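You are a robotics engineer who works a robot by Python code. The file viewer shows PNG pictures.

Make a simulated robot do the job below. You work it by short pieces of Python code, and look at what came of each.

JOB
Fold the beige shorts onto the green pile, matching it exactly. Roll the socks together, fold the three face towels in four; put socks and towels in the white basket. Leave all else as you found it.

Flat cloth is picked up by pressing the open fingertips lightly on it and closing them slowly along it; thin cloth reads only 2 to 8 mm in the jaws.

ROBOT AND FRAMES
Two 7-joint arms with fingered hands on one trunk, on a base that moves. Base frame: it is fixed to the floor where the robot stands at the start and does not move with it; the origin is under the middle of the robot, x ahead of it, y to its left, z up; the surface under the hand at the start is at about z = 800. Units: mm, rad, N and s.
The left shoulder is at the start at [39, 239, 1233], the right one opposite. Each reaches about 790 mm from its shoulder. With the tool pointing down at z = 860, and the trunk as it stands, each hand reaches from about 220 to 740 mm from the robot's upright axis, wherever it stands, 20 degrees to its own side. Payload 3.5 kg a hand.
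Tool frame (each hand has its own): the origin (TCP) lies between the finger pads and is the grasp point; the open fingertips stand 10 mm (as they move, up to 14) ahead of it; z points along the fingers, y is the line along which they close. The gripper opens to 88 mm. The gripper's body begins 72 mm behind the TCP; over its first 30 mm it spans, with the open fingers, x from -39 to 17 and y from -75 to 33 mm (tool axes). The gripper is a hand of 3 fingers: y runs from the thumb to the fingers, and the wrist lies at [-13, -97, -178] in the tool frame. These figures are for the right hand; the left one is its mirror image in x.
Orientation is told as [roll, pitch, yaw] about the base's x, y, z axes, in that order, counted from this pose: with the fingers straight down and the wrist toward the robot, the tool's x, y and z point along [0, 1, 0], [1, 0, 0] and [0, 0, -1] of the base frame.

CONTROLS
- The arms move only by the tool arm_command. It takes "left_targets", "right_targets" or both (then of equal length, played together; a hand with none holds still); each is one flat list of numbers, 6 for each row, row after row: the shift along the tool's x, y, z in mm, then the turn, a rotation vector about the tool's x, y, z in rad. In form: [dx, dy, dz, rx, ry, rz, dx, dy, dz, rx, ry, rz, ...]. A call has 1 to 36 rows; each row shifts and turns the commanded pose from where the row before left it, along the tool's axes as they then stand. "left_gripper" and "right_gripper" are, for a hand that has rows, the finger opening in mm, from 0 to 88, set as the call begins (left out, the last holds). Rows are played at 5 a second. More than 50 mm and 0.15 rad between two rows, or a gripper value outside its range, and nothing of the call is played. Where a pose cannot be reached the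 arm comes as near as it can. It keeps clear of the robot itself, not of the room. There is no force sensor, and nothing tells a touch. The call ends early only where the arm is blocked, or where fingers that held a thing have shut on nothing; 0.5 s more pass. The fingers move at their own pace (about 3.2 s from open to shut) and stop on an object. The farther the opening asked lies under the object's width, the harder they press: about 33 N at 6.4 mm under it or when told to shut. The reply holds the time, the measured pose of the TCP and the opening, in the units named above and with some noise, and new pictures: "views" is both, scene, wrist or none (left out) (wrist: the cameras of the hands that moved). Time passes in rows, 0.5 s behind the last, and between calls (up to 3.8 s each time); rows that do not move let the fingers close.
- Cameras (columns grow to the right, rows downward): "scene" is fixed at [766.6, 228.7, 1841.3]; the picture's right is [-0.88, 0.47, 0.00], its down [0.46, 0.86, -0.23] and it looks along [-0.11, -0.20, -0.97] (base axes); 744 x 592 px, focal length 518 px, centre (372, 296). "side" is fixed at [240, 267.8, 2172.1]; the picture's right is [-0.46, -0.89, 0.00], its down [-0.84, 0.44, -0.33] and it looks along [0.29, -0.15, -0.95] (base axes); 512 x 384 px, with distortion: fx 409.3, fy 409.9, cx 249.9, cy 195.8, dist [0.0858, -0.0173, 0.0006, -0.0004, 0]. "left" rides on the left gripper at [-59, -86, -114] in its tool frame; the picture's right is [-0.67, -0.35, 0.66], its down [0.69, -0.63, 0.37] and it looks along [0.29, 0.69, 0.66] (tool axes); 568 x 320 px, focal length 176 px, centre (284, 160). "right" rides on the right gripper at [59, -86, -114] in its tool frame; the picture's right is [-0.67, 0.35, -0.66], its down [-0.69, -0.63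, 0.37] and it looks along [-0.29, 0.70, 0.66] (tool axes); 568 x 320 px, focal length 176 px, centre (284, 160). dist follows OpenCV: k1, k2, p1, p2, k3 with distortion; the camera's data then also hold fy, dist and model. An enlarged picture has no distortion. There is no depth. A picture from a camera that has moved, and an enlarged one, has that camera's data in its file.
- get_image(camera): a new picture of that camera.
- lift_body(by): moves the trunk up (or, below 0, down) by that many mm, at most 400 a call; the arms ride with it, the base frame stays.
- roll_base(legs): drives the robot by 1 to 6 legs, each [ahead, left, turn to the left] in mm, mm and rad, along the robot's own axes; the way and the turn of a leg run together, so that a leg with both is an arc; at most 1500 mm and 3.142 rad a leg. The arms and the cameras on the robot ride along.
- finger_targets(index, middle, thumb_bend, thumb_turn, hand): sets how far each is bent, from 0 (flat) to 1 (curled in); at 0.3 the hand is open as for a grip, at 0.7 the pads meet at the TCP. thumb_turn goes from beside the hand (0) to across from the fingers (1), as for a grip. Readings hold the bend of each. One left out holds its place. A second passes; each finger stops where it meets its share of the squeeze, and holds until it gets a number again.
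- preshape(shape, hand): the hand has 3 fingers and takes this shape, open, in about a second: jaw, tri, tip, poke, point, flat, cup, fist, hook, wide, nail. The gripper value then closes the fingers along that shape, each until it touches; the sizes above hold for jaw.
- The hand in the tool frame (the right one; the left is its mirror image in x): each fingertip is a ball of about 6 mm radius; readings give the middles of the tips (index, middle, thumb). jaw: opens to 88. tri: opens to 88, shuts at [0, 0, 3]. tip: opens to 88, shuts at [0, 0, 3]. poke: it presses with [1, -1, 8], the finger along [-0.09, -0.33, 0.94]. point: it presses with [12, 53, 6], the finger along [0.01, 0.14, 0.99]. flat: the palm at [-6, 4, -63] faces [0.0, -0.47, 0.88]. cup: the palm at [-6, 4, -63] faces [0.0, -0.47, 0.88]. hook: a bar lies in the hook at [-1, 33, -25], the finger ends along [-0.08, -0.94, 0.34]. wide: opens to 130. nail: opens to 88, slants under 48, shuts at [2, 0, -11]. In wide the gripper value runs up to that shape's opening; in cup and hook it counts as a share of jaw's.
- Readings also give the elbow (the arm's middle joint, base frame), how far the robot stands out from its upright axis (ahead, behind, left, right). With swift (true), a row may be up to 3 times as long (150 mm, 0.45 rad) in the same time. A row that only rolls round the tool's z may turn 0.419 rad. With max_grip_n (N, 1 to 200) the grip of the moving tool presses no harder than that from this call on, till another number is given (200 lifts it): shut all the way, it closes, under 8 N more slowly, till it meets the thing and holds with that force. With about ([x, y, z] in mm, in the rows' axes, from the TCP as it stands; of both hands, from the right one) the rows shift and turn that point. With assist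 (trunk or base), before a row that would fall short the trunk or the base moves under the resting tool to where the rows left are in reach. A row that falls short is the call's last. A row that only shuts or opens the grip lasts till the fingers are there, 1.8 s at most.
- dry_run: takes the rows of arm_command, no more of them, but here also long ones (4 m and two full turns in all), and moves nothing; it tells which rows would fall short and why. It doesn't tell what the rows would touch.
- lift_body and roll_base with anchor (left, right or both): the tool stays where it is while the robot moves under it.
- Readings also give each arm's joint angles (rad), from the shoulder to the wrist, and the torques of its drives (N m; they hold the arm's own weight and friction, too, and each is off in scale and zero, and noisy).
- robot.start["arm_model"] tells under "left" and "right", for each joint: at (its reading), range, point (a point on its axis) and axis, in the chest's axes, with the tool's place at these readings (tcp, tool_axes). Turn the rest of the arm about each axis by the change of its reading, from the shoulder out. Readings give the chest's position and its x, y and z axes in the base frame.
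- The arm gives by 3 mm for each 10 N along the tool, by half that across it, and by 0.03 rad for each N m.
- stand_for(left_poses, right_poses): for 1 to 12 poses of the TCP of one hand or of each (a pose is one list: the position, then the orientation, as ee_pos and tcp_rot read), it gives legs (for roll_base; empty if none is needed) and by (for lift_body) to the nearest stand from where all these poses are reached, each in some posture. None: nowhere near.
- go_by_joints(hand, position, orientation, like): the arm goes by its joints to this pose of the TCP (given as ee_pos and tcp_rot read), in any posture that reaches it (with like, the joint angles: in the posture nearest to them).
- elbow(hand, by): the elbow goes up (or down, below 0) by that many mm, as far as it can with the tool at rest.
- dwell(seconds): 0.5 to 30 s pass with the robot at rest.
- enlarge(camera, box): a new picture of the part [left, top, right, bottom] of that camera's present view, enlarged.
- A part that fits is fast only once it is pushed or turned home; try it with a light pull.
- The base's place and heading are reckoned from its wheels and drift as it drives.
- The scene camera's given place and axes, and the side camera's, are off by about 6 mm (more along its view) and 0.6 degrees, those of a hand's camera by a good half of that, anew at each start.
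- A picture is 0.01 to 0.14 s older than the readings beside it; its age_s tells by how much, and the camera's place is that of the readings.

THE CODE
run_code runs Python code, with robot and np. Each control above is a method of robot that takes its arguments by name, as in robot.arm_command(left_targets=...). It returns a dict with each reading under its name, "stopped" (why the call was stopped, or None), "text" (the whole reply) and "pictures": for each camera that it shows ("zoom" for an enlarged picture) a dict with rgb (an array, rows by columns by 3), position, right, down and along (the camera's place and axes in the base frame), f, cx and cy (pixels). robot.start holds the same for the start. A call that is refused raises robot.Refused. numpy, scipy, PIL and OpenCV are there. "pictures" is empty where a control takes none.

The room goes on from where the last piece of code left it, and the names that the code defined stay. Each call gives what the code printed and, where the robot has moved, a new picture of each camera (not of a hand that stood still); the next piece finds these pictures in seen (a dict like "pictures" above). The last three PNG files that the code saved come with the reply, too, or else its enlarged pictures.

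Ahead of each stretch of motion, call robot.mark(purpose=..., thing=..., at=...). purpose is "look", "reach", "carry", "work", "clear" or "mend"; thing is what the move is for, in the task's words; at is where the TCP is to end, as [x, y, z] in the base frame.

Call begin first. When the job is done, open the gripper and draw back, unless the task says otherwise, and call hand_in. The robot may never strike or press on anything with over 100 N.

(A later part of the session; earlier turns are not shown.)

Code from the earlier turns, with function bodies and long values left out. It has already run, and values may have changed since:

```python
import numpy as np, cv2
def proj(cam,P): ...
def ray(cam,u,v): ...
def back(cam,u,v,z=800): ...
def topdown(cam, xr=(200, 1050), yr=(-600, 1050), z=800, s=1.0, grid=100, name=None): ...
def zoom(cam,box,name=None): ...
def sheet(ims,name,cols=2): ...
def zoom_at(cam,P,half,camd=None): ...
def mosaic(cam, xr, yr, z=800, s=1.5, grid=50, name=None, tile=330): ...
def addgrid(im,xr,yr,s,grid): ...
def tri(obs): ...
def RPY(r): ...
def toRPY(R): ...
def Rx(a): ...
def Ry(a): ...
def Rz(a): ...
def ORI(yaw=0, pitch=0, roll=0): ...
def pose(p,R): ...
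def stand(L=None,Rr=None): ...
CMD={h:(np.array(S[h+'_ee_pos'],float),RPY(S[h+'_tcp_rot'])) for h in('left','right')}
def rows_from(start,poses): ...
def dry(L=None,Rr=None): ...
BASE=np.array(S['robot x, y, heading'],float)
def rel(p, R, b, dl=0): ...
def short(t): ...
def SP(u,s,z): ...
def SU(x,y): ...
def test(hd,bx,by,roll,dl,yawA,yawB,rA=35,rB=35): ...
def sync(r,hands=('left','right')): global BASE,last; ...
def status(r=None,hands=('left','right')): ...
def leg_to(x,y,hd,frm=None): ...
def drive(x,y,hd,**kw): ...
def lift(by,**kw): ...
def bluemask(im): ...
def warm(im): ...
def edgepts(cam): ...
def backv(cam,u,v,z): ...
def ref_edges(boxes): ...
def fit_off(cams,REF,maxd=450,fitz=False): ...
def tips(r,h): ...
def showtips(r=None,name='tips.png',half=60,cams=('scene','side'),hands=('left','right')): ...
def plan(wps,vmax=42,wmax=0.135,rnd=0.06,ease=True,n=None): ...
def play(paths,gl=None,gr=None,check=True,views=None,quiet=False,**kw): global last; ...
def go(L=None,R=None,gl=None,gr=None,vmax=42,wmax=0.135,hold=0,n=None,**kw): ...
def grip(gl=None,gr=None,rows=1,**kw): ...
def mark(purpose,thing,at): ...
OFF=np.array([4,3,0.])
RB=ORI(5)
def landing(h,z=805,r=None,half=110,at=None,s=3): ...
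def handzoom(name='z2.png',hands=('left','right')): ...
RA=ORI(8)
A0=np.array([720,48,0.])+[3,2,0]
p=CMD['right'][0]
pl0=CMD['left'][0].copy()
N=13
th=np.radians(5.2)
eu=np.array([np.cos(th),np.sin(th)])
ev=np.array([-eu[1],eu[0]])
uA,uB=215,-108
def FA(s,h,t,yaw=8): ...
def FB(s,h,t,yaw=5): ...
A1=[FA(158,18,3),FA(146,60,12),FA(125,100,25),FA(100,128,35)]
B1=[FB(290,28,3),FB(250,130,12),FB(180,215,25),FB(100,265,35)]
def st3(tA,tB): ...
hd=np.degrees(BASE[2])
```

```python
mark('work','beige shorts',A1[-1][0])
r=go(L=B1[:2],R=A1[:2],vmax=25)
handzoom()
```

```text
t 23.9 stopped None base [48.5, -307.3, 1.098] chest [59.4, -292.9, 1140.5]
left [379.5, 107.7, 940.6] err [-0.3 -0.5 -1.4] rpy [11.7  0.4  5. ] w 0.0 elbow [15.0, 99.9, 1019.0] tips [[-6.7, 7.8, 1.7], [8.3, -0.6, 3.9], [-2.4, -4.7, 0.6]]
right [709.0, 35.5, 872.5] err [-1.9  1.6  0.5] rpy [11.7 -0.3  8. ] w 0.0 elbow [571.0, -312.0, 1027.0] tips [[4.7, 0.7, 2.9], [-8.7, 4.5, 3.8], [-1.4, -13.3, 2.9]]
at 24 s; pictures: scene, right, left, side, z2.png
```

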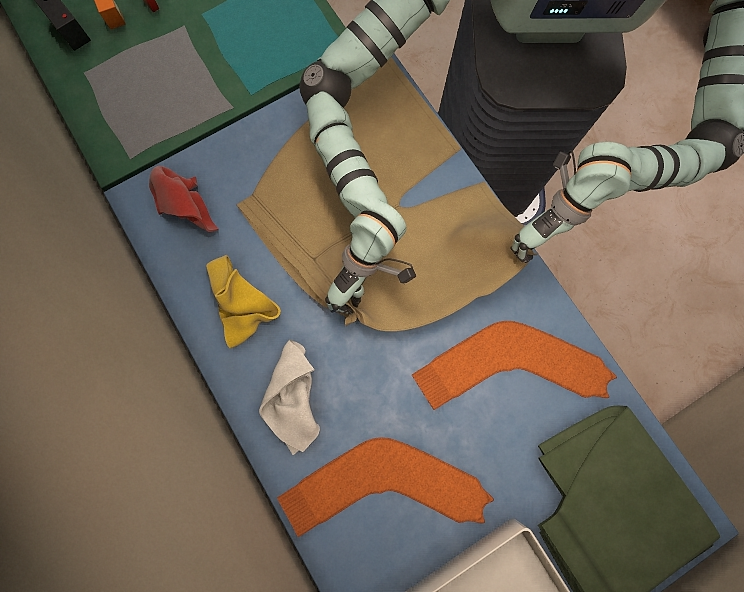

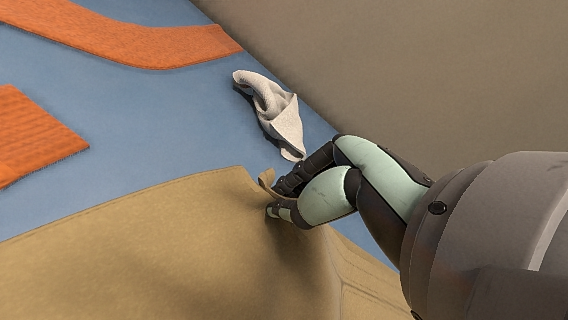

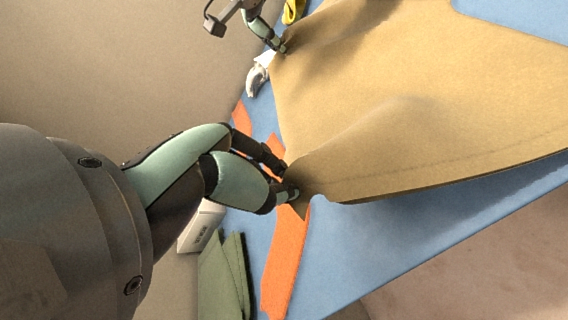

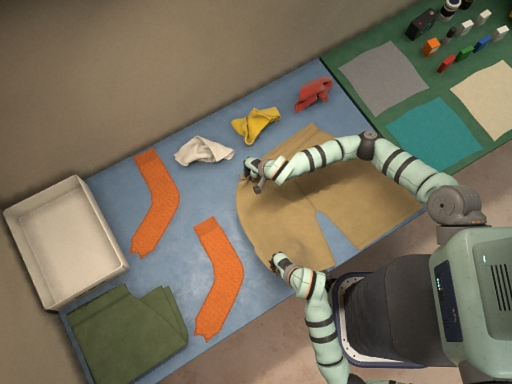

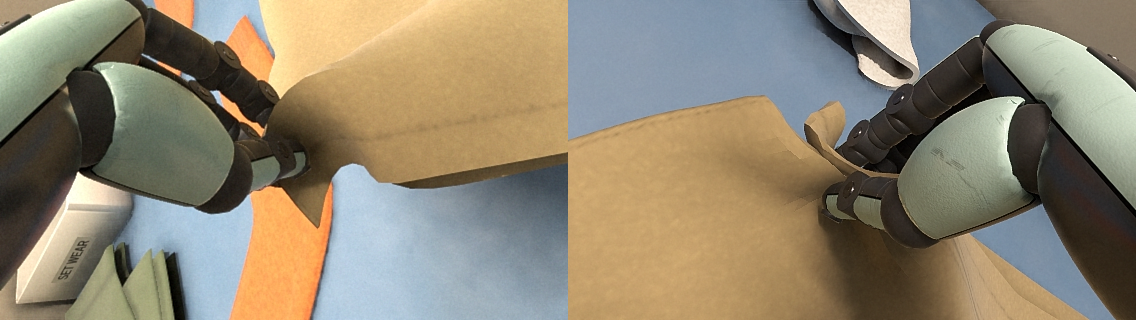

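```python
r=go(L=B1[2:],R=A1[2:],vmax=30)
d=-200*ev
mark('work','beige shorts',FA(-100,128,35)[0])
r=drive(BASE[0]+d[0],BASE[1]+d[1],np.degrees(BASE[2]))
```

```text
t 26.6 stopped None base [48.5, -307.2, 1.098] chest [59.6, -294.0, 1140.8]
left [392.9, -41.9, 1075.7] err [-0.5 -0.7 -1.3] rpy [34.8  0.5  5. ] w 0.0 elbow [109.0, 59.0, 1166.0] tips [[-6.7, 7.8, 1.7], [8.3, -0.6, 3.9], [-2.4, -4.7, 0.6]]
right [713.0, -9.9, 940.9] err [-2.1  2.   0.9] rpy [35.1 -1.5  7.4] w 0.0 elbow [576.0, -417.9, 1052.0] tips [[4.7, 0.7, 2.9], [-8.7, 4.5, 3.8], [-1.4, -13.3, 2.9]]
t 28.9 stopped None base [74.5, -509.7, 1.094] chest [82.8, -497.9, 1140.8]
left [417.2, -246.0, 1075.5] err [0. 0. 0.] rpy [35.2  0.3  4.9] w 0.0 elbow [132.0, -144.0, 1166.0] tips [[-6.7, 7.8, 1.7], [8.3, -0.6, 3.9], [-2.4, -4.7, 0.6]]
right [736.9, -214.7, 940.6] err [0. 0. 0.] rpy [35.1 -1.5  7.3] w 0.0 elbow [599.0, -622.0, 1052.0] tips [[4.7, 0.7, 2.9], [-8.7, 4.5, 3.8], [-1.4, -13.3, 2.9]]
at 29 s; pictures: scene, right, left, side
```

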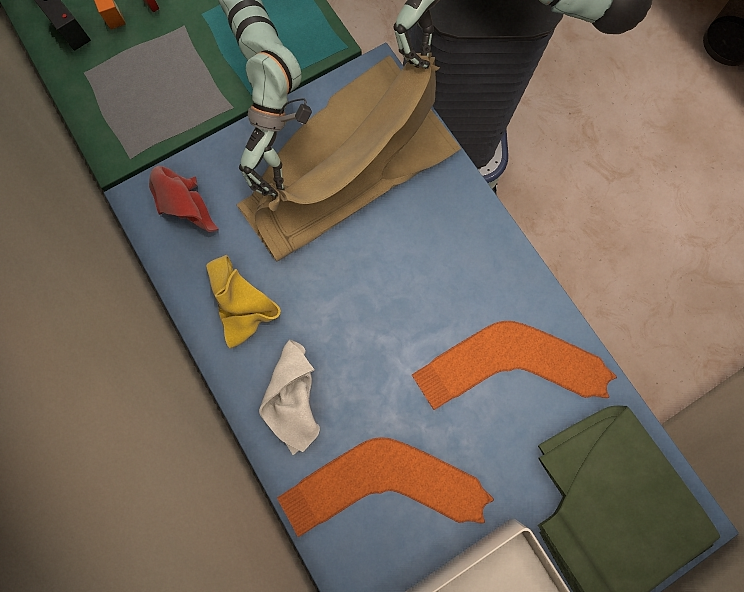

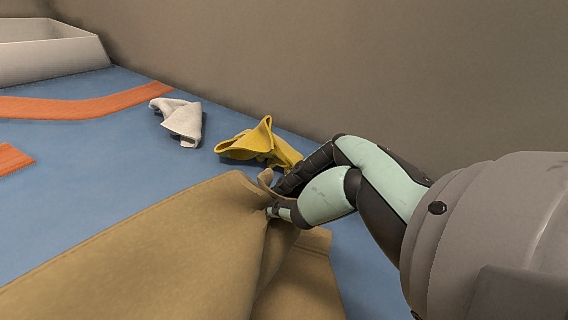

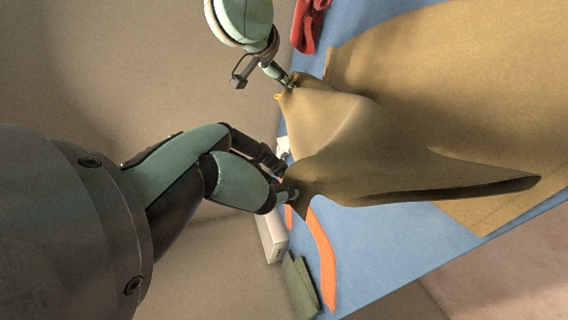

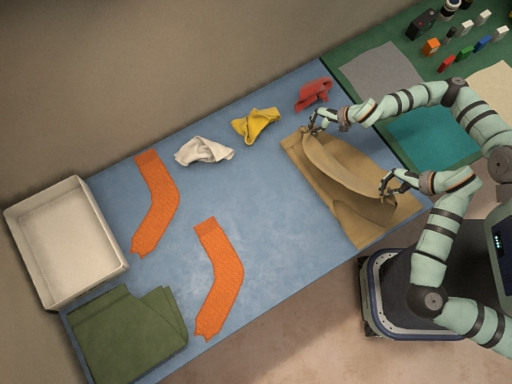

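```python
a=zoom('scene',[220,30,480,270]); b=zoom('side',[270,110,440,260]); c=zoom('left',[280,60,568,250]); d=zoom('right',[0,150,360,320])
sheet([a['rgb'],b['rgb'],c['rgb'],d['rgb']],'z1.png')
lc=seen['left']
print(back(lc,484,237,803).round())
for z in (805,830,860,890): print(z,back(lc,541,178,z).round(),SU(*back(lc,541,178,z)[:2]))
```

```text
[ 330. -184.  803.]
805 [ 356. -278.  805.] (np.float64(-162.9), np.float64(-129.8))
830 [ 354. -285.  830.] (np.float64(-164.6), np.float64(-136.2))
860 [ 353. -292.  860.] (np.float64(-166.6), np.float64(-143.9))
890 [ 352. -300.  890.] (np.float64(-168.6), np.float64(-151.6))
at 30 s; pictures: z1.png
```

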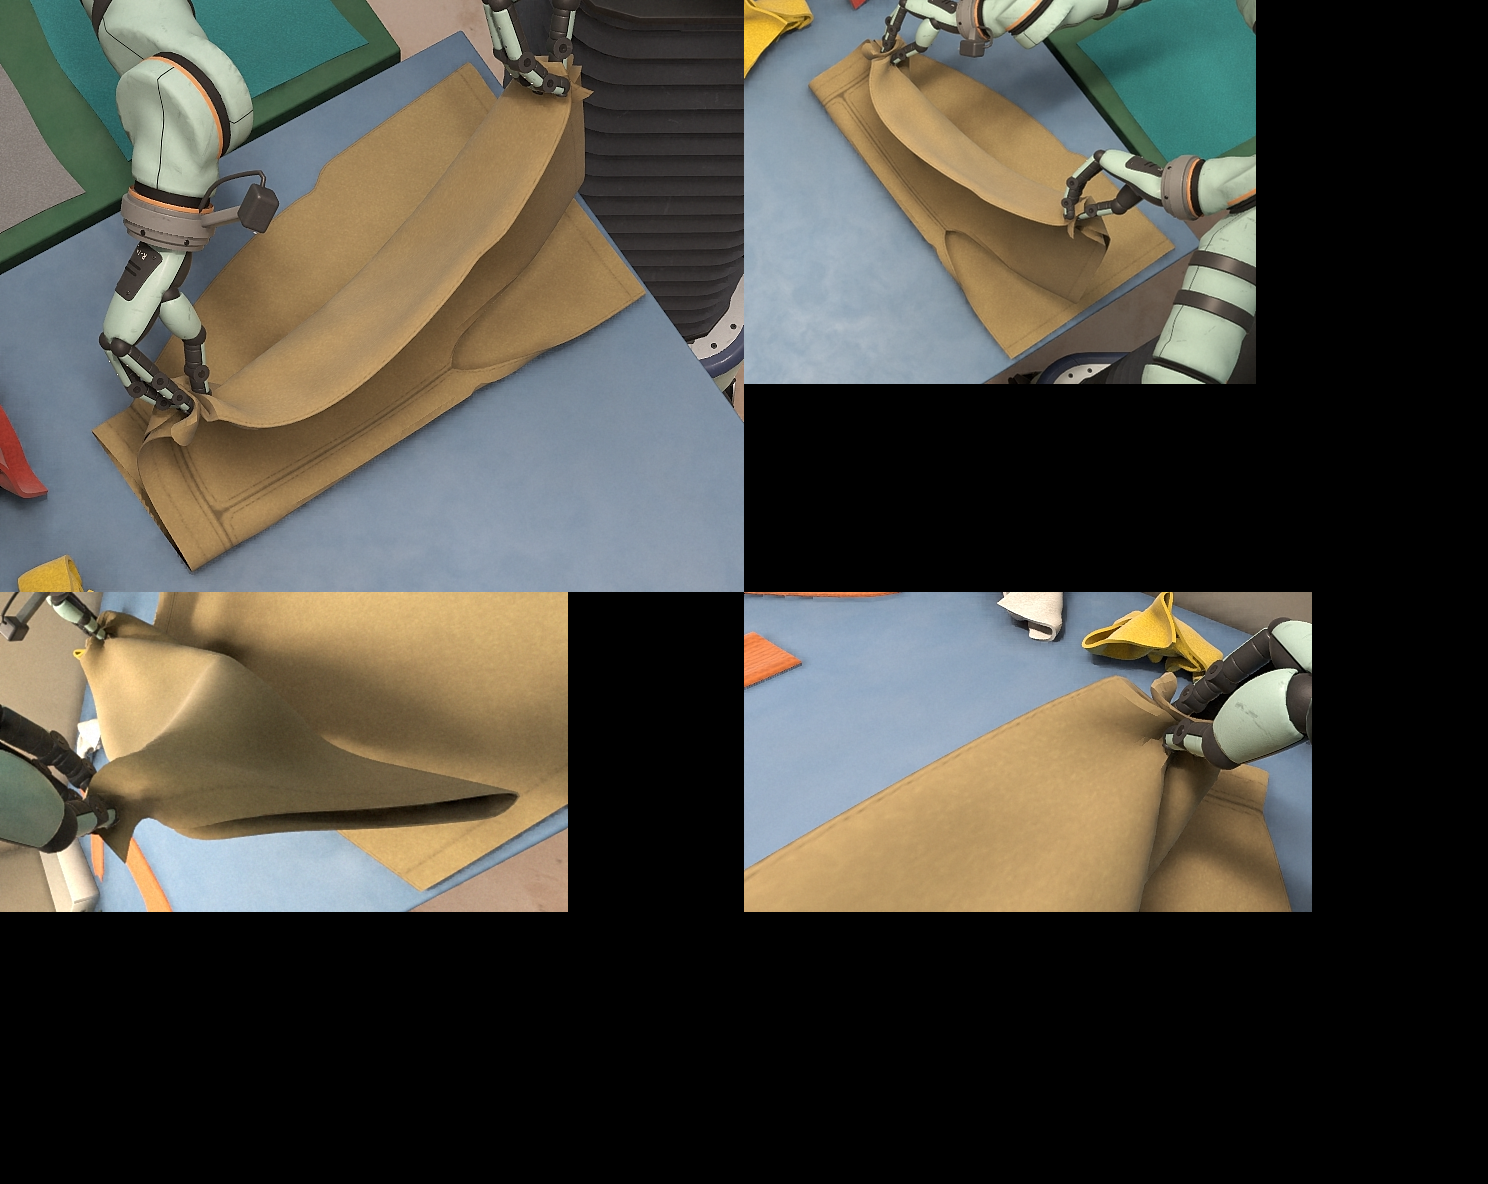

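```python
hd=np.degrees(BASE[2])
b2=(74,-765,hd)
A3=[FA(-100,128,35),FA(-85,135,60),FA(-100,115,64),FA(-140,70,68),FA(-171,22,72)]
B3=[FB(-100,265,35),FB(0,268,62),FB(-60,225,66),FB(-190,125,70),FB(-297,22,72)]
t=short(dry(L=[rel(p,R,b2) for p,R in B3],Rr=[rel(p,R,b2) for p,R in A3])); print(t)
if 'every row' in t:
    r=drive(*b2,anchor='both')
```

```text
every row is in reach
t 36.0 stopped None base [73.4, -763.5, 1.102] chest [83.3, -748.0, 1140.8]
left [415.3, -241.9, 1075.6] err [0. 0. 0.] rpy [35.2  0.4  5.2] w 0.0 elbow [53.0, -331.0, 1137.0] tips [[-6.7, 7.8, 1.7], [8.3, -0.6, 3.9], [-2.4, -4.7, 0.6]]
right [736.3, -207.3, 940.6] err [0. 0. 0.] rpy [35.1 -1.5  7.6] w 0.0 elbow [524.0, -595.0, 1076.0] tips [[4.7, 0.7, 2.9], [-8.7, 4.5, 3.8], [-1.4, -13.3, 2.9]]
at 36 s; pictures: scene, right, left, side
```

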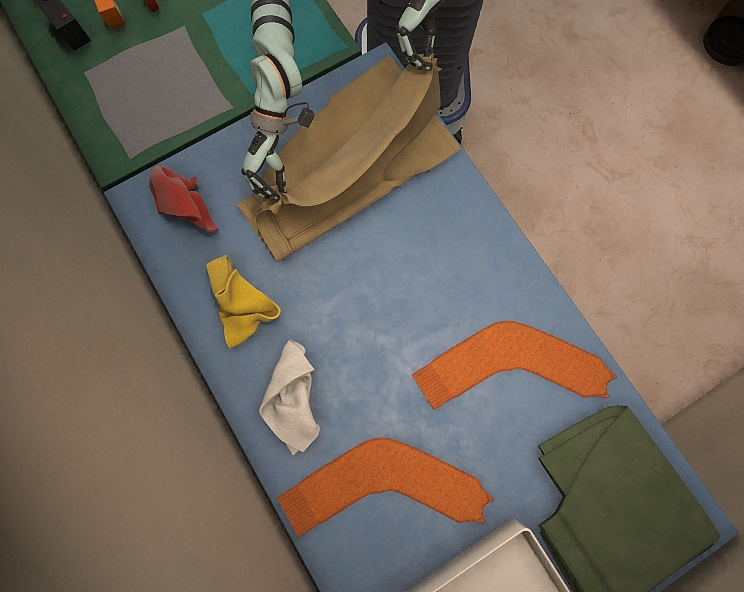

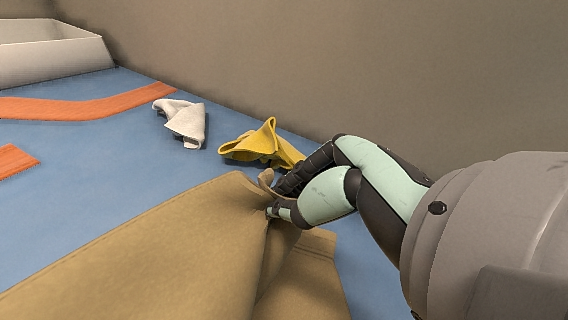

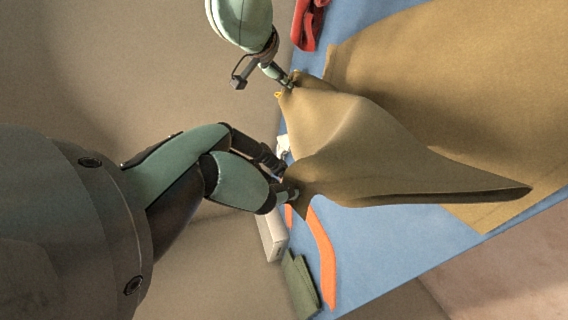

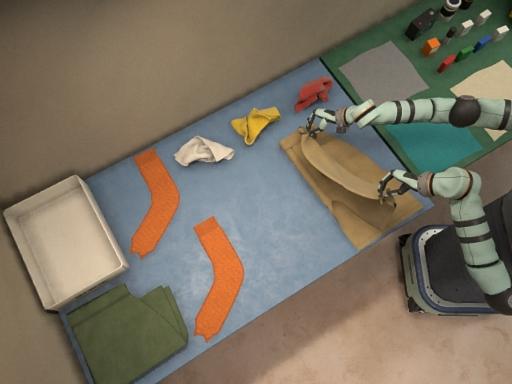

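```python
mark('work','beige shorts',FB(-297,22,72)[0])
r=go(L=[FB(-15,262,62)],R=[FA(-90,133,60)],vmax=13,wmax=0.07,hold=3)
a=zoom('scene',[220,30,520,270]); b=zoom('side',[270,110,440,260]); c=zoom('left',[280,60,568,280]); d=zoom('right',[0,150,360,320])
sheet([a['rgb'],b['rgb'],c['rgb'],d['rgb']],'z1.png')
showtips(half=80)
```

```text
t 39.3 stopped None base [73.4, -763.5, 1.102] chest [83.2, -747.8, 1140.8]
left [403.7, -155.6, 1074.0] err [-0.1  0.1  0. ] rpy [61.9  0.1  5. ] w 0.0 elbow [34.0, -321.0, 1126.0] tips [[-6.7, 7.8, 1.7], [8.6, -1.1, 3.6], [-3.8, -5.1, 1.4]]
right [731.9, -202.4, 944.7] err [-0.4 -1.3 -0.3] rpy [59.8 -2.7  6.6] w 0.0 elbow [539.0, -643.0, 1019.0] tips [[4.7, 0.7, 2.9], [-8.7, 4.5, 3.8], [-1.4, -13.3, 2.9]]
at 39 s; pictures: scene, right, left, side, z1.png, tips.png
```

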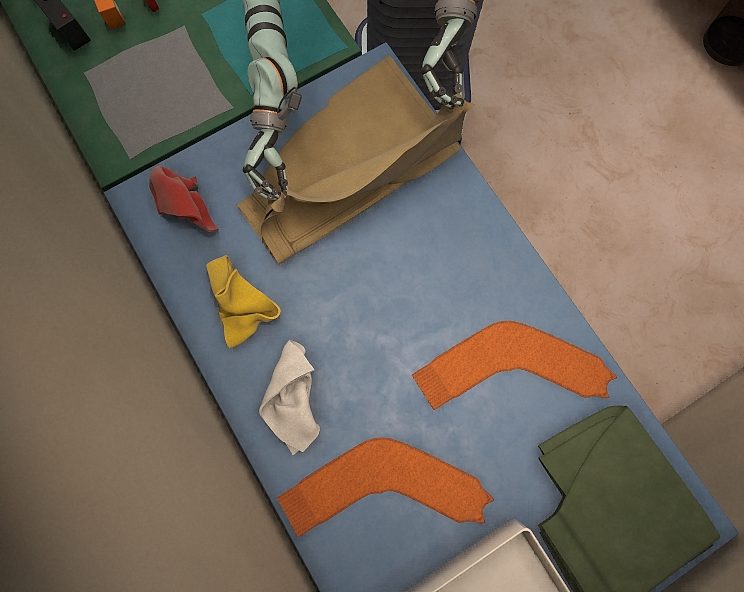

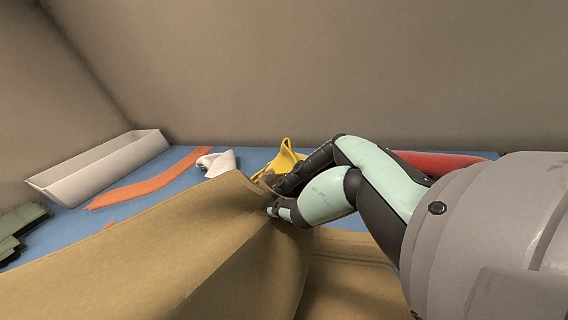

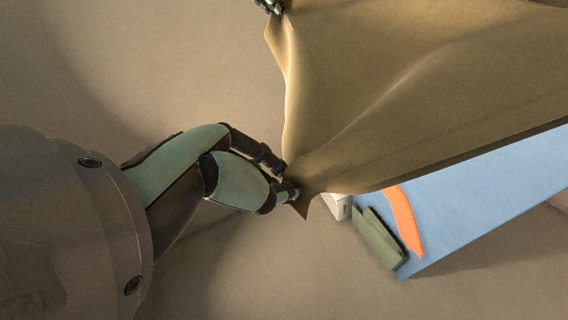

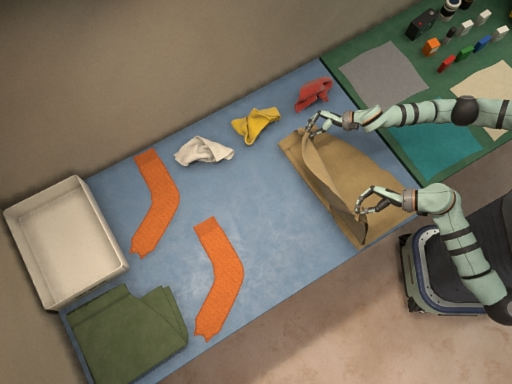

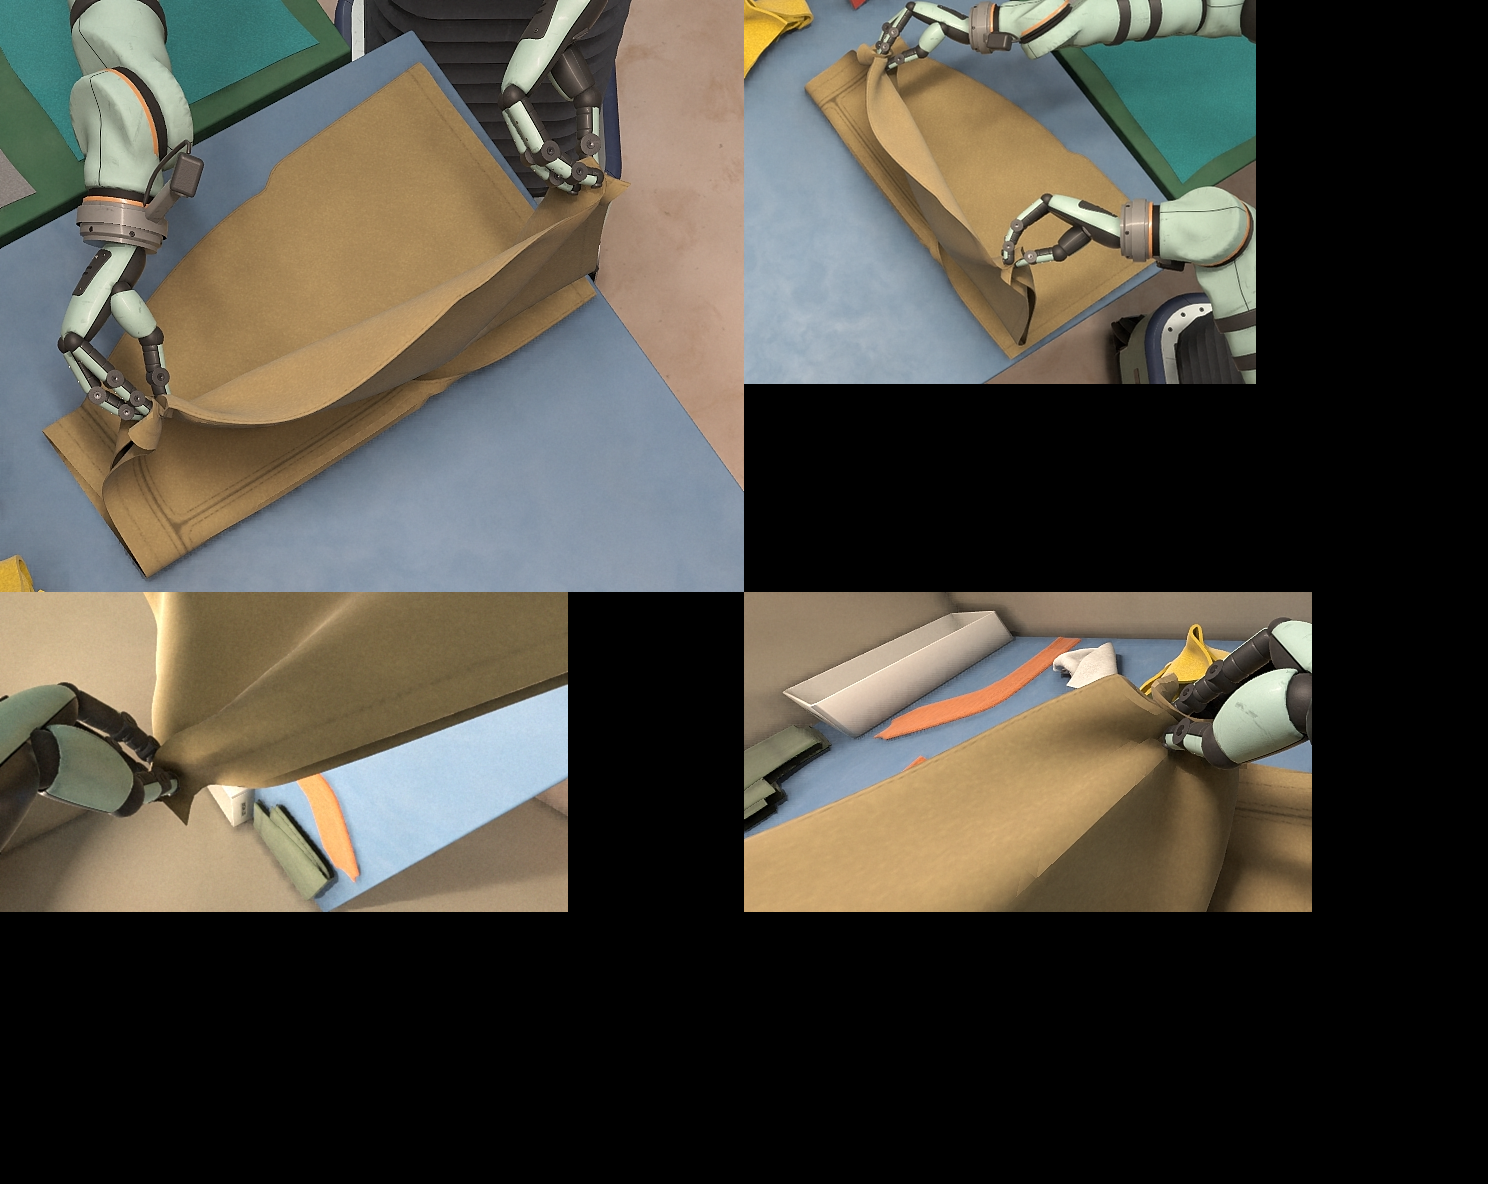

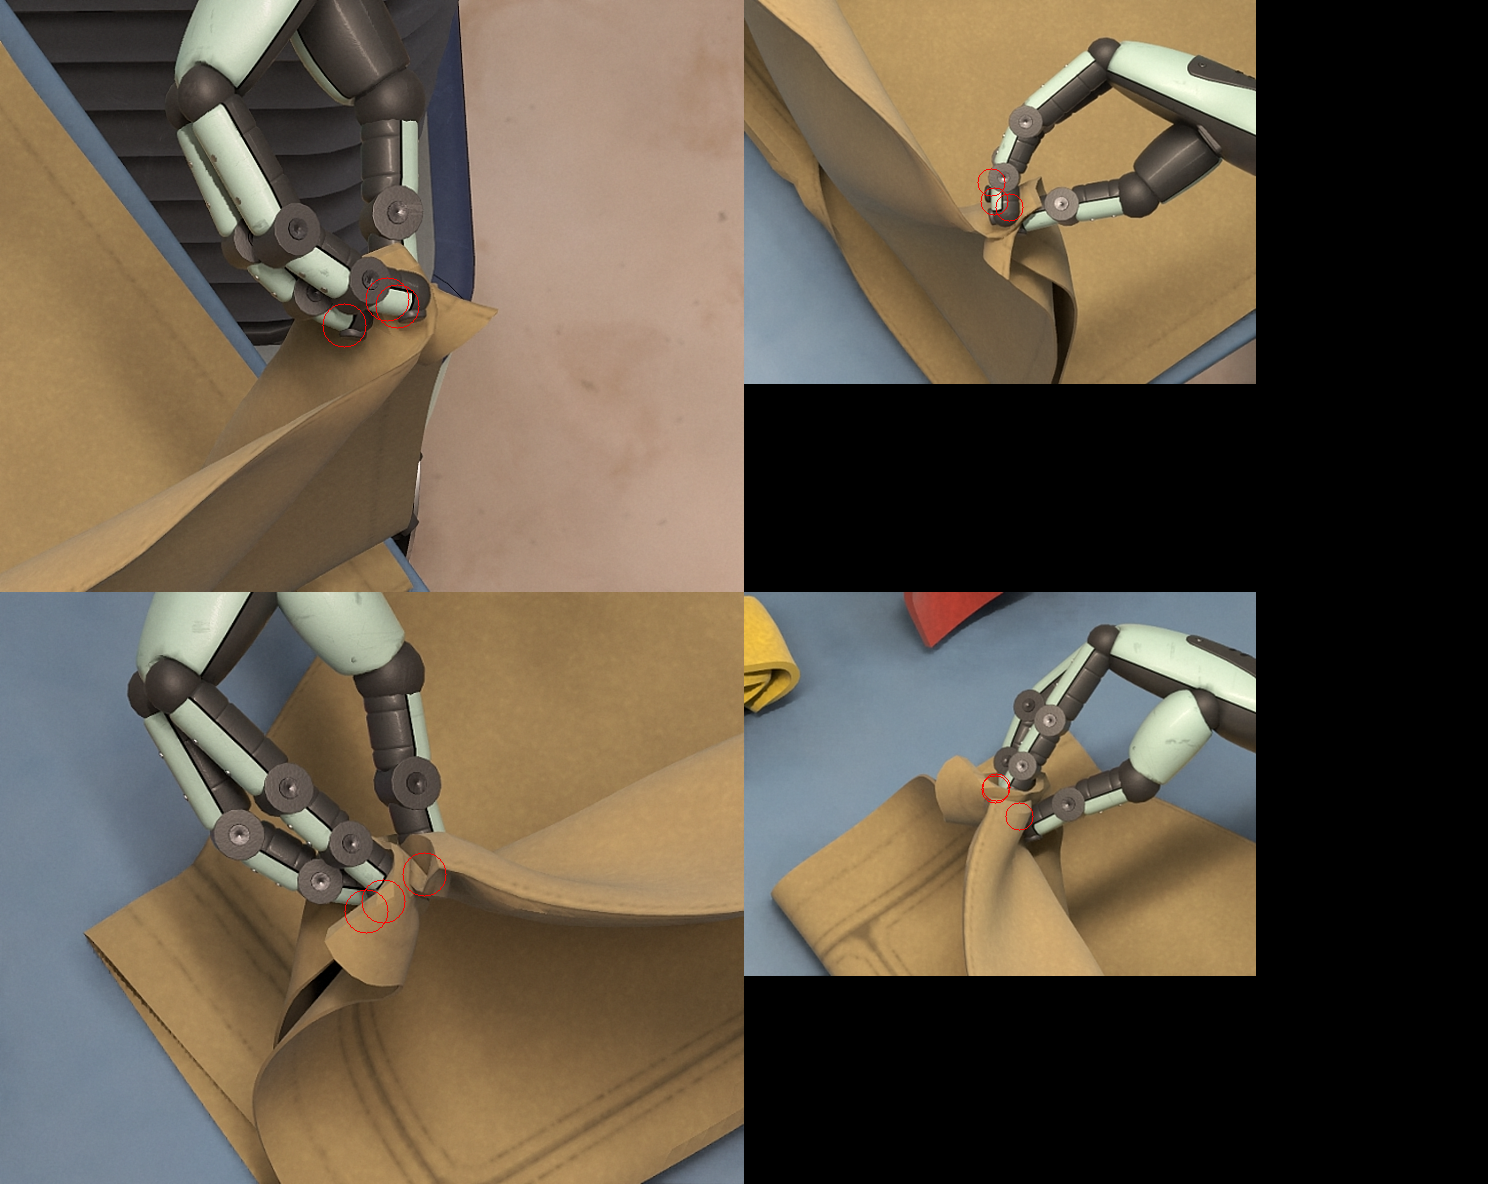

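```python
def rep(n,obs):
    P,e=tri(obs); print(n,P,e,SU(P[0],P[1]))
rep('tip',[(a,(597,272)),(b,(277,346))])
rep('low inner hem',[(a,(594,294)),(b,(268,359))])
rep('seam',[(a,(180,527)),(b,(89,98))])
rep('fold waist',[(a,(147,578)),(b,(61,91))])
rep('hem outer',[(a,(421,62)),(b,(425,258))])
for n,uv in dict(hemo=(421,62),wr=(43,430),notch=(268,188),f1=(300,482),f2=(440,393),fw=(147,578)).items():
    P=back(a,*uv,804); print(n,P.round(),SU(P[0],P[1]))
```

```text
tip [ 325.1 -192.5  836.3] [1.9, 1.9] (np.float64(-185.5), np.float64(-41.9))
low inner hem [ 319.  -190.6  791.7] [0.8, 0.8] (np.float64(-191.4), np.float64(-39.4))
seam [ 746.8 -154.   831.2] [0.3, 0.3] (np.float64(238.0), np.float64(-41.7))
fold waist [ 790.8 -138.3  792.2] [2.8, 2.8] (np.float64(283.2), np.float64(-30.1))
hem outer [ 340.7 -465.5  792.8] [9.3, 9.3] (np.float64(-194.7), np.float64(-315.2))
hemo [ 346. -469.  804.] (np.float64(-189.7), np.float64(-318.9))
wr [ 812. -301.  804.] (np.float64(289.8), np.float64(-193.6))
notch [ 532. -419.  804.] (np.float64(0.3), np.float64(-285.7))
f1 [ 637. -152.  804.] (np.float64(129.2), np.float64(-30.3))
f2 [ 491. -168.  804.] (np.float64(-17.7), np.float64(-32.4))
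fw [ 791. -137.  804.] (np.float64(283.5), np.float64(-28.9))
at 39 s; pictures: none, as the robot has not moved
```

```python
OFF=np.array([3,2,0.])
A3=[FA(-38,128,60),FA(-52,118,62),FA(-86,88,64),FA(-125,55,65),FA(-155,32,66),FA(-168,20,66)]
B3=[FB(-12,238,62),FB(-60,220,64),FB(-130,158,67),FB(-210,85,69),FB(-270,38,70),FB(-294,22,70)]
r=go(L=B3,R=A3,vmax=[12,16,22,22,18,12])
SH1=mosaic('scene',(270,870),(-550,50),z=806,s=1.6,name='shorts.png')
a=zoom('scene',[220,30,520,270]); b=zoom('side',[270,110,440,260])
sheet([a['rgb'],b['rgb']],'z1.png')
```

```text
t 45.0 stopped None base [73.4, -763.5, 1.102] chest [83.3, -749.3, 1140.8]
left [427.4, -435.1, 834.4] err [-0.7 -0.5  0.4] rpy [69.8 -0.1  5.1] w 0.0 elbow [105.0, -458.0, 973.0] tips [[-6.7, 7.8, 1.7], [8.6, -1.1, 3.6], [-3.8, -5.1, 1.4]]
right [736.7, -284.9, 833.8] err [-1.6 -5.1  1.8] rpy [65.7 -2.9  6.1] w 0.0 elbow [537.0, -720.0, 953.0] tips [[4.7, 0.7, 2.9], [-8.7, 4.5, 3.8], [-1.4, -13.3, 2.9]]
at 47 s; pictures: scene, right, left, side, shorts.png, z1.png
```

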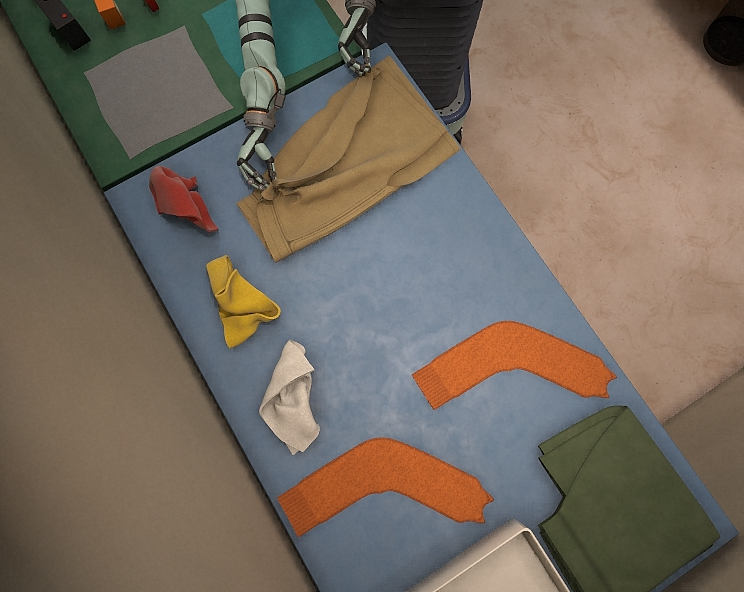

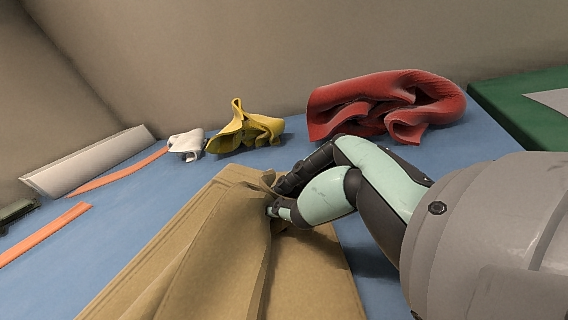

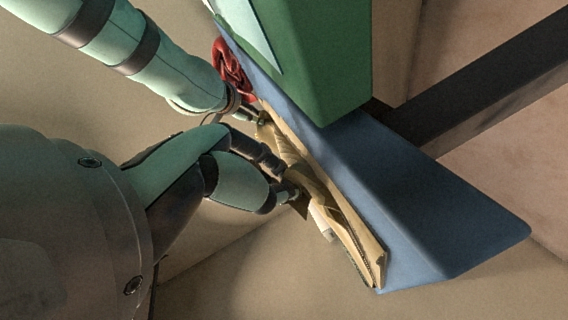

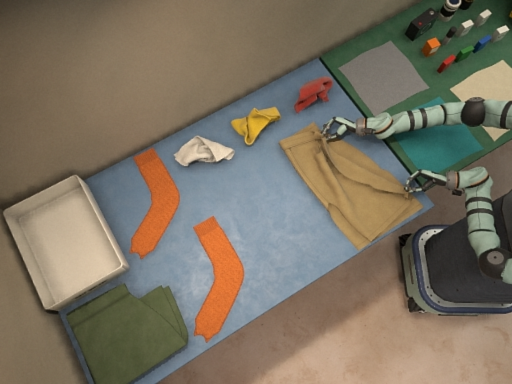

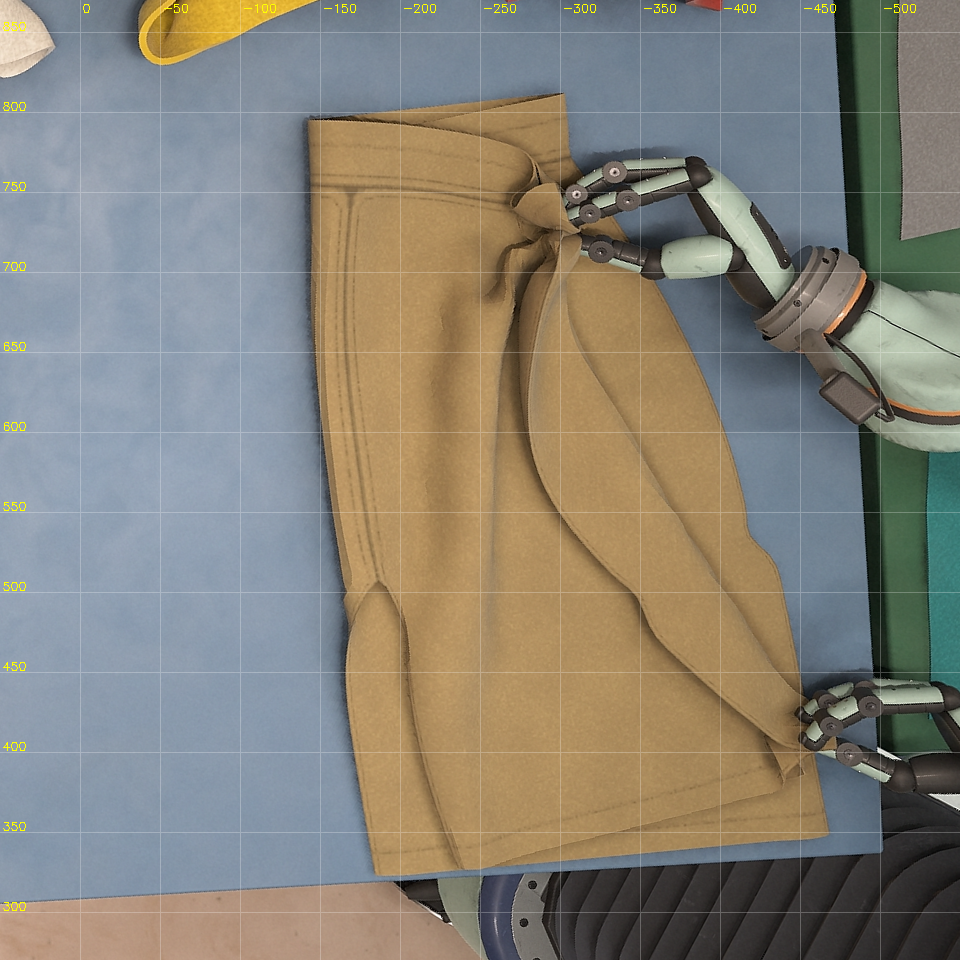

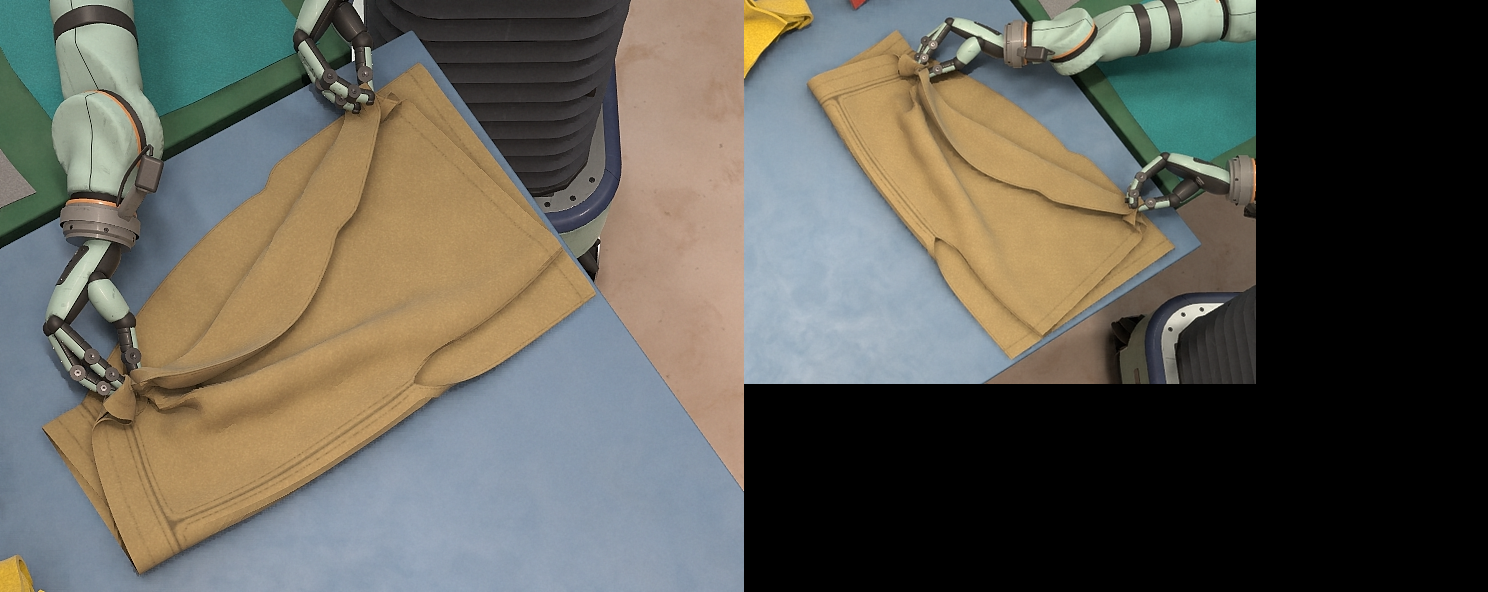

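```python
TH=np.radians(3.0); TU=np.array([np.cos(TH),np.sin(TH)]); TV=np.array([-TU[1],TU[0]]); T0=np.array([334.5,-503.])
def tuv(P): d=np.asarray(P)[:2]-OFF[:2]-T0; return d@TU,d@TV
def boxd(q,lo,hi):
    q=np.array(q);lo=np.array(lo);hi=np.array(hi); d=np.maximum(np.maximum(lo-q,q-hi),0)
    return np.linalg.norm(d) if d.any() else -np.min(np.minimum(q-lo,hi-q))
def room(P):
    u,v=tuv(P); q=(u,v,P[2])
    return {'table':boxd(q,(0,0,765),(720,1243,800)),'table2':boxd(q,(68,-1200,780),(720,0,821)),'wallL':1246-v,'wallB':725-u,'basket':boxd(q,(325,1000,800),(700,1245,905))}
SPH={'cam':((59,-86,-114),22),'wrist':((-13,-97,-178),55),'ring':((-11,-58,-128),45),'palm':((-11,-20,-85),30),'knuckle':((-10,25,-60),15)}
def clear(h,poses,skip=()):
    best=(1e9,)
    for i,(p,R) in enumerate(poses):
        for n,(c,rr) in SPH.items():
            c=np.array(c,float)*([-1,1,1] if h=='left' else 1); P=p+R@c
            for k,d in room(P).items():
                if k not in skip and d-rr<best[0]: best=(round(float(d-rr)),i,n,k)
    return best
print('now',clear('left',[CMD['left']]),clear('right',[CMD['right']]))
A4=[FA(-120,55,70),FA(-50,115,90),FA(15,128,98)]
B4=[FB(-230,75,70),FB(-110,200,95),FB(5,250,115)]
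p=plan({'left':B4,'right':A4},25)
print(short(dry(L=p['left'],Rr=p['right'])),clear('left',p['left']),clear('right',p['right']))
```

```text
now (22, 0, 'palm', 'table2') (17, 0, 'wrist', 'table2')
right hand would fall short: row 10, 11, 12, 13, 14, 15, 16 (row 10: the arm is stretched; short by 10.0 mm and 0.035 rad; the last pose is in reach with the trunk moved by -150.0 mm (26, 0, 'palm', 'table2') (20, 0, 'wrist', 'table2')
at 50 s; pictures: scene, side
```

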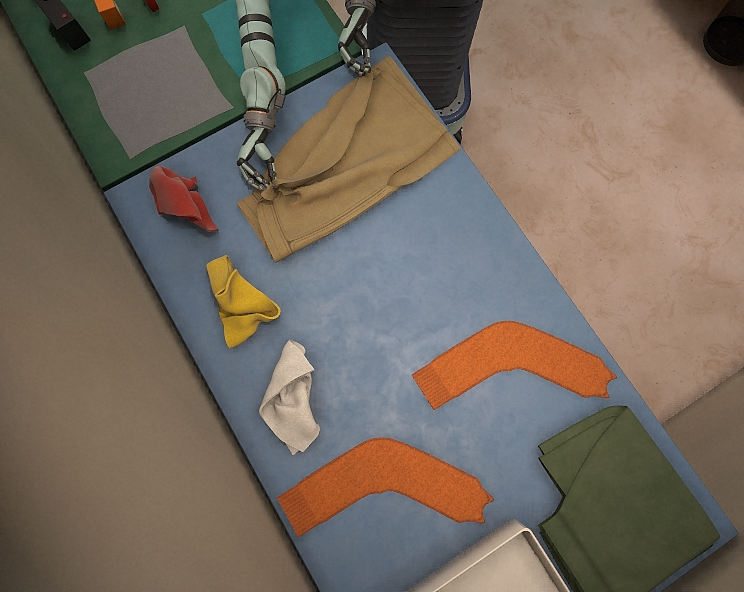

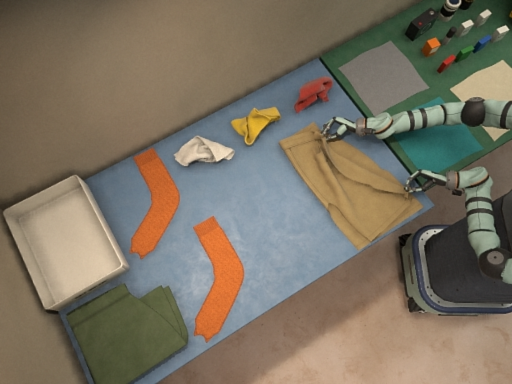

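```python
A4=[FA(-125,58,70),FA(-72,120,92)]
B4=[FB(-225,85,72),FB(-95,243,112)]
hd=np.degrees(BASE[2]); d=97*ev; b3=(BASE[0]+d[0],BASE[1]+d[1],hd)
A5=[FA(25,120,92),FA(-10,125,90),FA(-70,75,78),FA(-125,22,62)]
B5=[FB(2,243,112),FB(-40,222,105),FB(-150,120,85),FB(-247,24,55)]
p=plan({'left':B4,'right':A4},25)
t=short(dry(L=p['left']+[rel(q,R,b3) for q,R in B5],Rr=p['right']+[rel(q,R,b3) for q,R in A5]))
print(t,clear('left',p['left']+B5),clear('right',p['right']+A5))
if 'every row' in t:
    mark('mend','beige shorts',B5[0][0])
    r=play(p)
    r=drive(*b3)
    a=zoom('scene',[220,30,520,270]); b=zoom('side',[270,110,440,260])
    sheet([a['rgb'],b['rgb']],'z1.png')
```

```text
every row is in reach (26, 0, 'palm', 'table2') (19, 0, 'wrist', 'table2')
t 57.8 stopped None base [73.4, -763.5, 1.102] chest [83.1, -748.0, 1140.8]
left [409.3, -236.8, 1055.8] err [-0.8 -0.4  0.8] rpy [112.   -0.2   5.1] w 0.0 elbow [70.0, -344.0, 1113.0] tips [[-5.5, 8.6, 2.5], [9.1, -2.4, 3.2], [-4.0, -4.2, 1.0]]
right [728.6, -187.4, 932.6] err [-1.  -3.2  0.6] rpy [91.6 -3.2  4.8] w 0.0 elbow [478.0, -590.0, 1007.0] tips [[4.7, 0.7, 2.9], [-8.7, 4.5, 3.8], [-1.4, -13.3, 2.9]]
t 59.6 stopped None base [65.7, -670.2, 1.1] chest [75.1, -652.6, 1140.8]
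left [401.2, -142.0, 1056.0] err [0. 0. 0.] rpy [112.   -0.2   5.1] w 0.0 elbow [62.0, -249.0, 1114.0] tips [[-5.5, 8.6, 2.5], [9.1, -2.4, 3.2], [-4.0, -4.2, 1.0]]
right [721.2, -91.8, 932.3] err [0. 0. 0.] rpy [91.8 -3.1  4.8] w 0.0 elbow [473.0, -493.0, 1014.0] tips [[4.7, 0.7, 2.9], [-8.7, 4.5, 3.8], [-1.4, -13.3, 2.9]]
at 60 s; pictures: scene, right, left, side, z1.png
```

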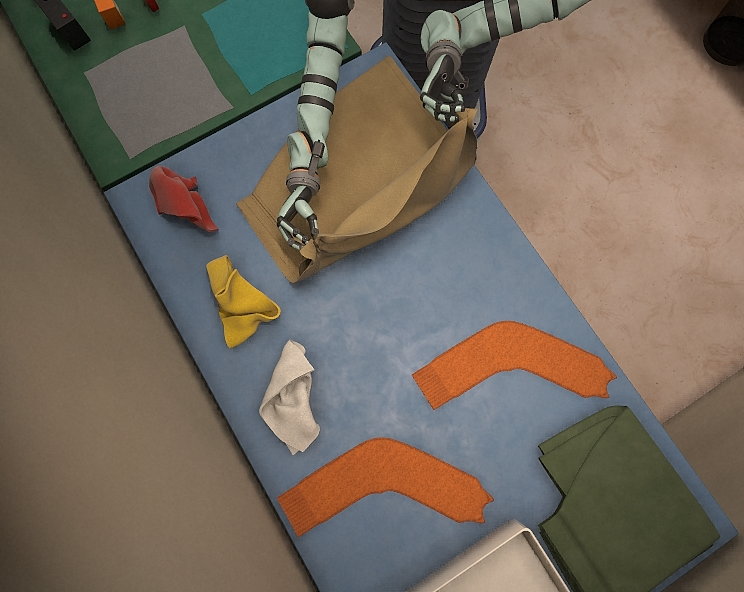

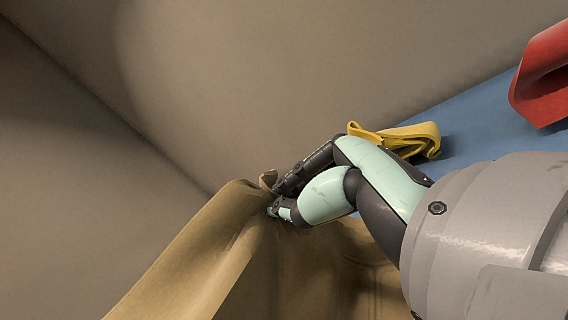

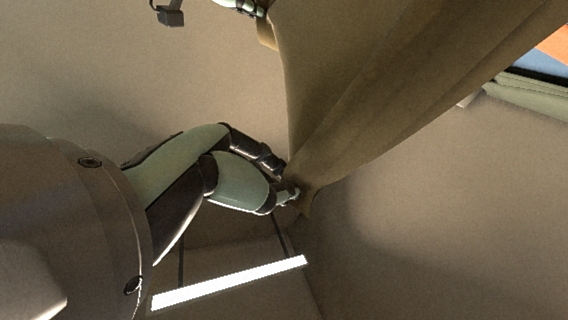

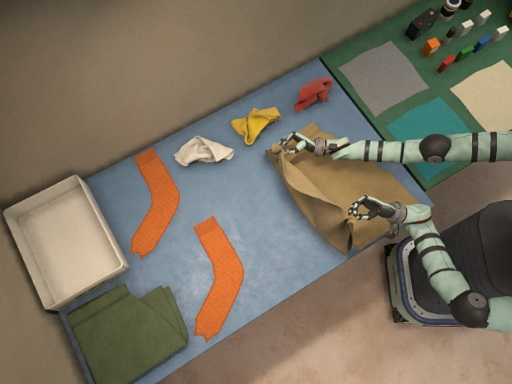

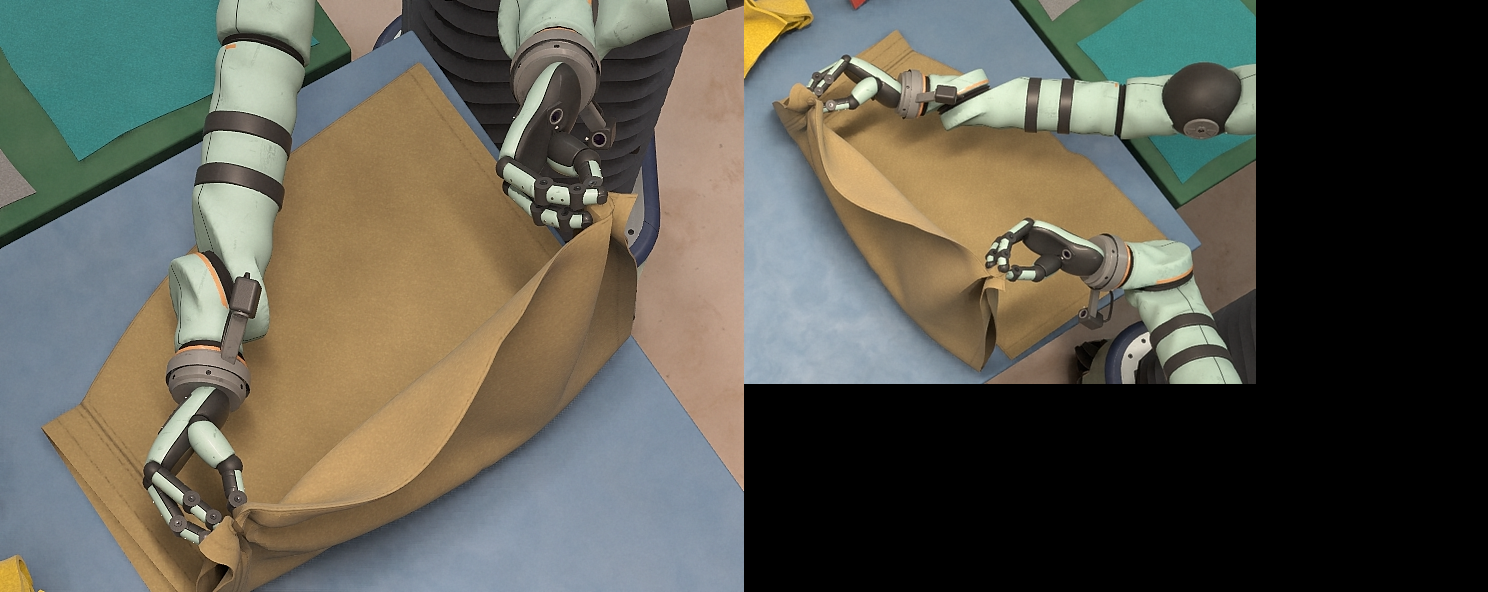

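```python
rep('tip',[(a,(632,337)),(b,(236,371))])
print([ (SU(*(CMD[h][0]-OFF)[:2]),CMD[h][0][2]-812) for h in CMD])
A5=[FA(0,140,108),FA(-35,132,106)]
B5=[FB(-30,238,118),FB(-75,205,116)]
p=plan({'left':B5,'right':A5},14,0.08)
t=short(dry(L=p['left'],Rr=p['right']))
print(t,clear('left',p['left']),clear('right',p['right']))
```

```text
tip [ 322.8 -132.   820.1] [3.0, 3.0] (np.float64(-182.3), np.float64(18.6))
[((np.float64(-108.3), np.float64(-0.2)), np.float64(244.0)), ((np.float64(215.0), np.float64(20.8)), np.float64(120.29999999999995))]
right hand would fall short: row 4 (row 4: the arm is stretched; short by 6.0 mm and 0.07 rad; another posture of the arm reaches the last pose (92, 9, 'cam', 'table') (23, 9, 'wrist', 'table')
at 61 s; pictures: scene, side
```

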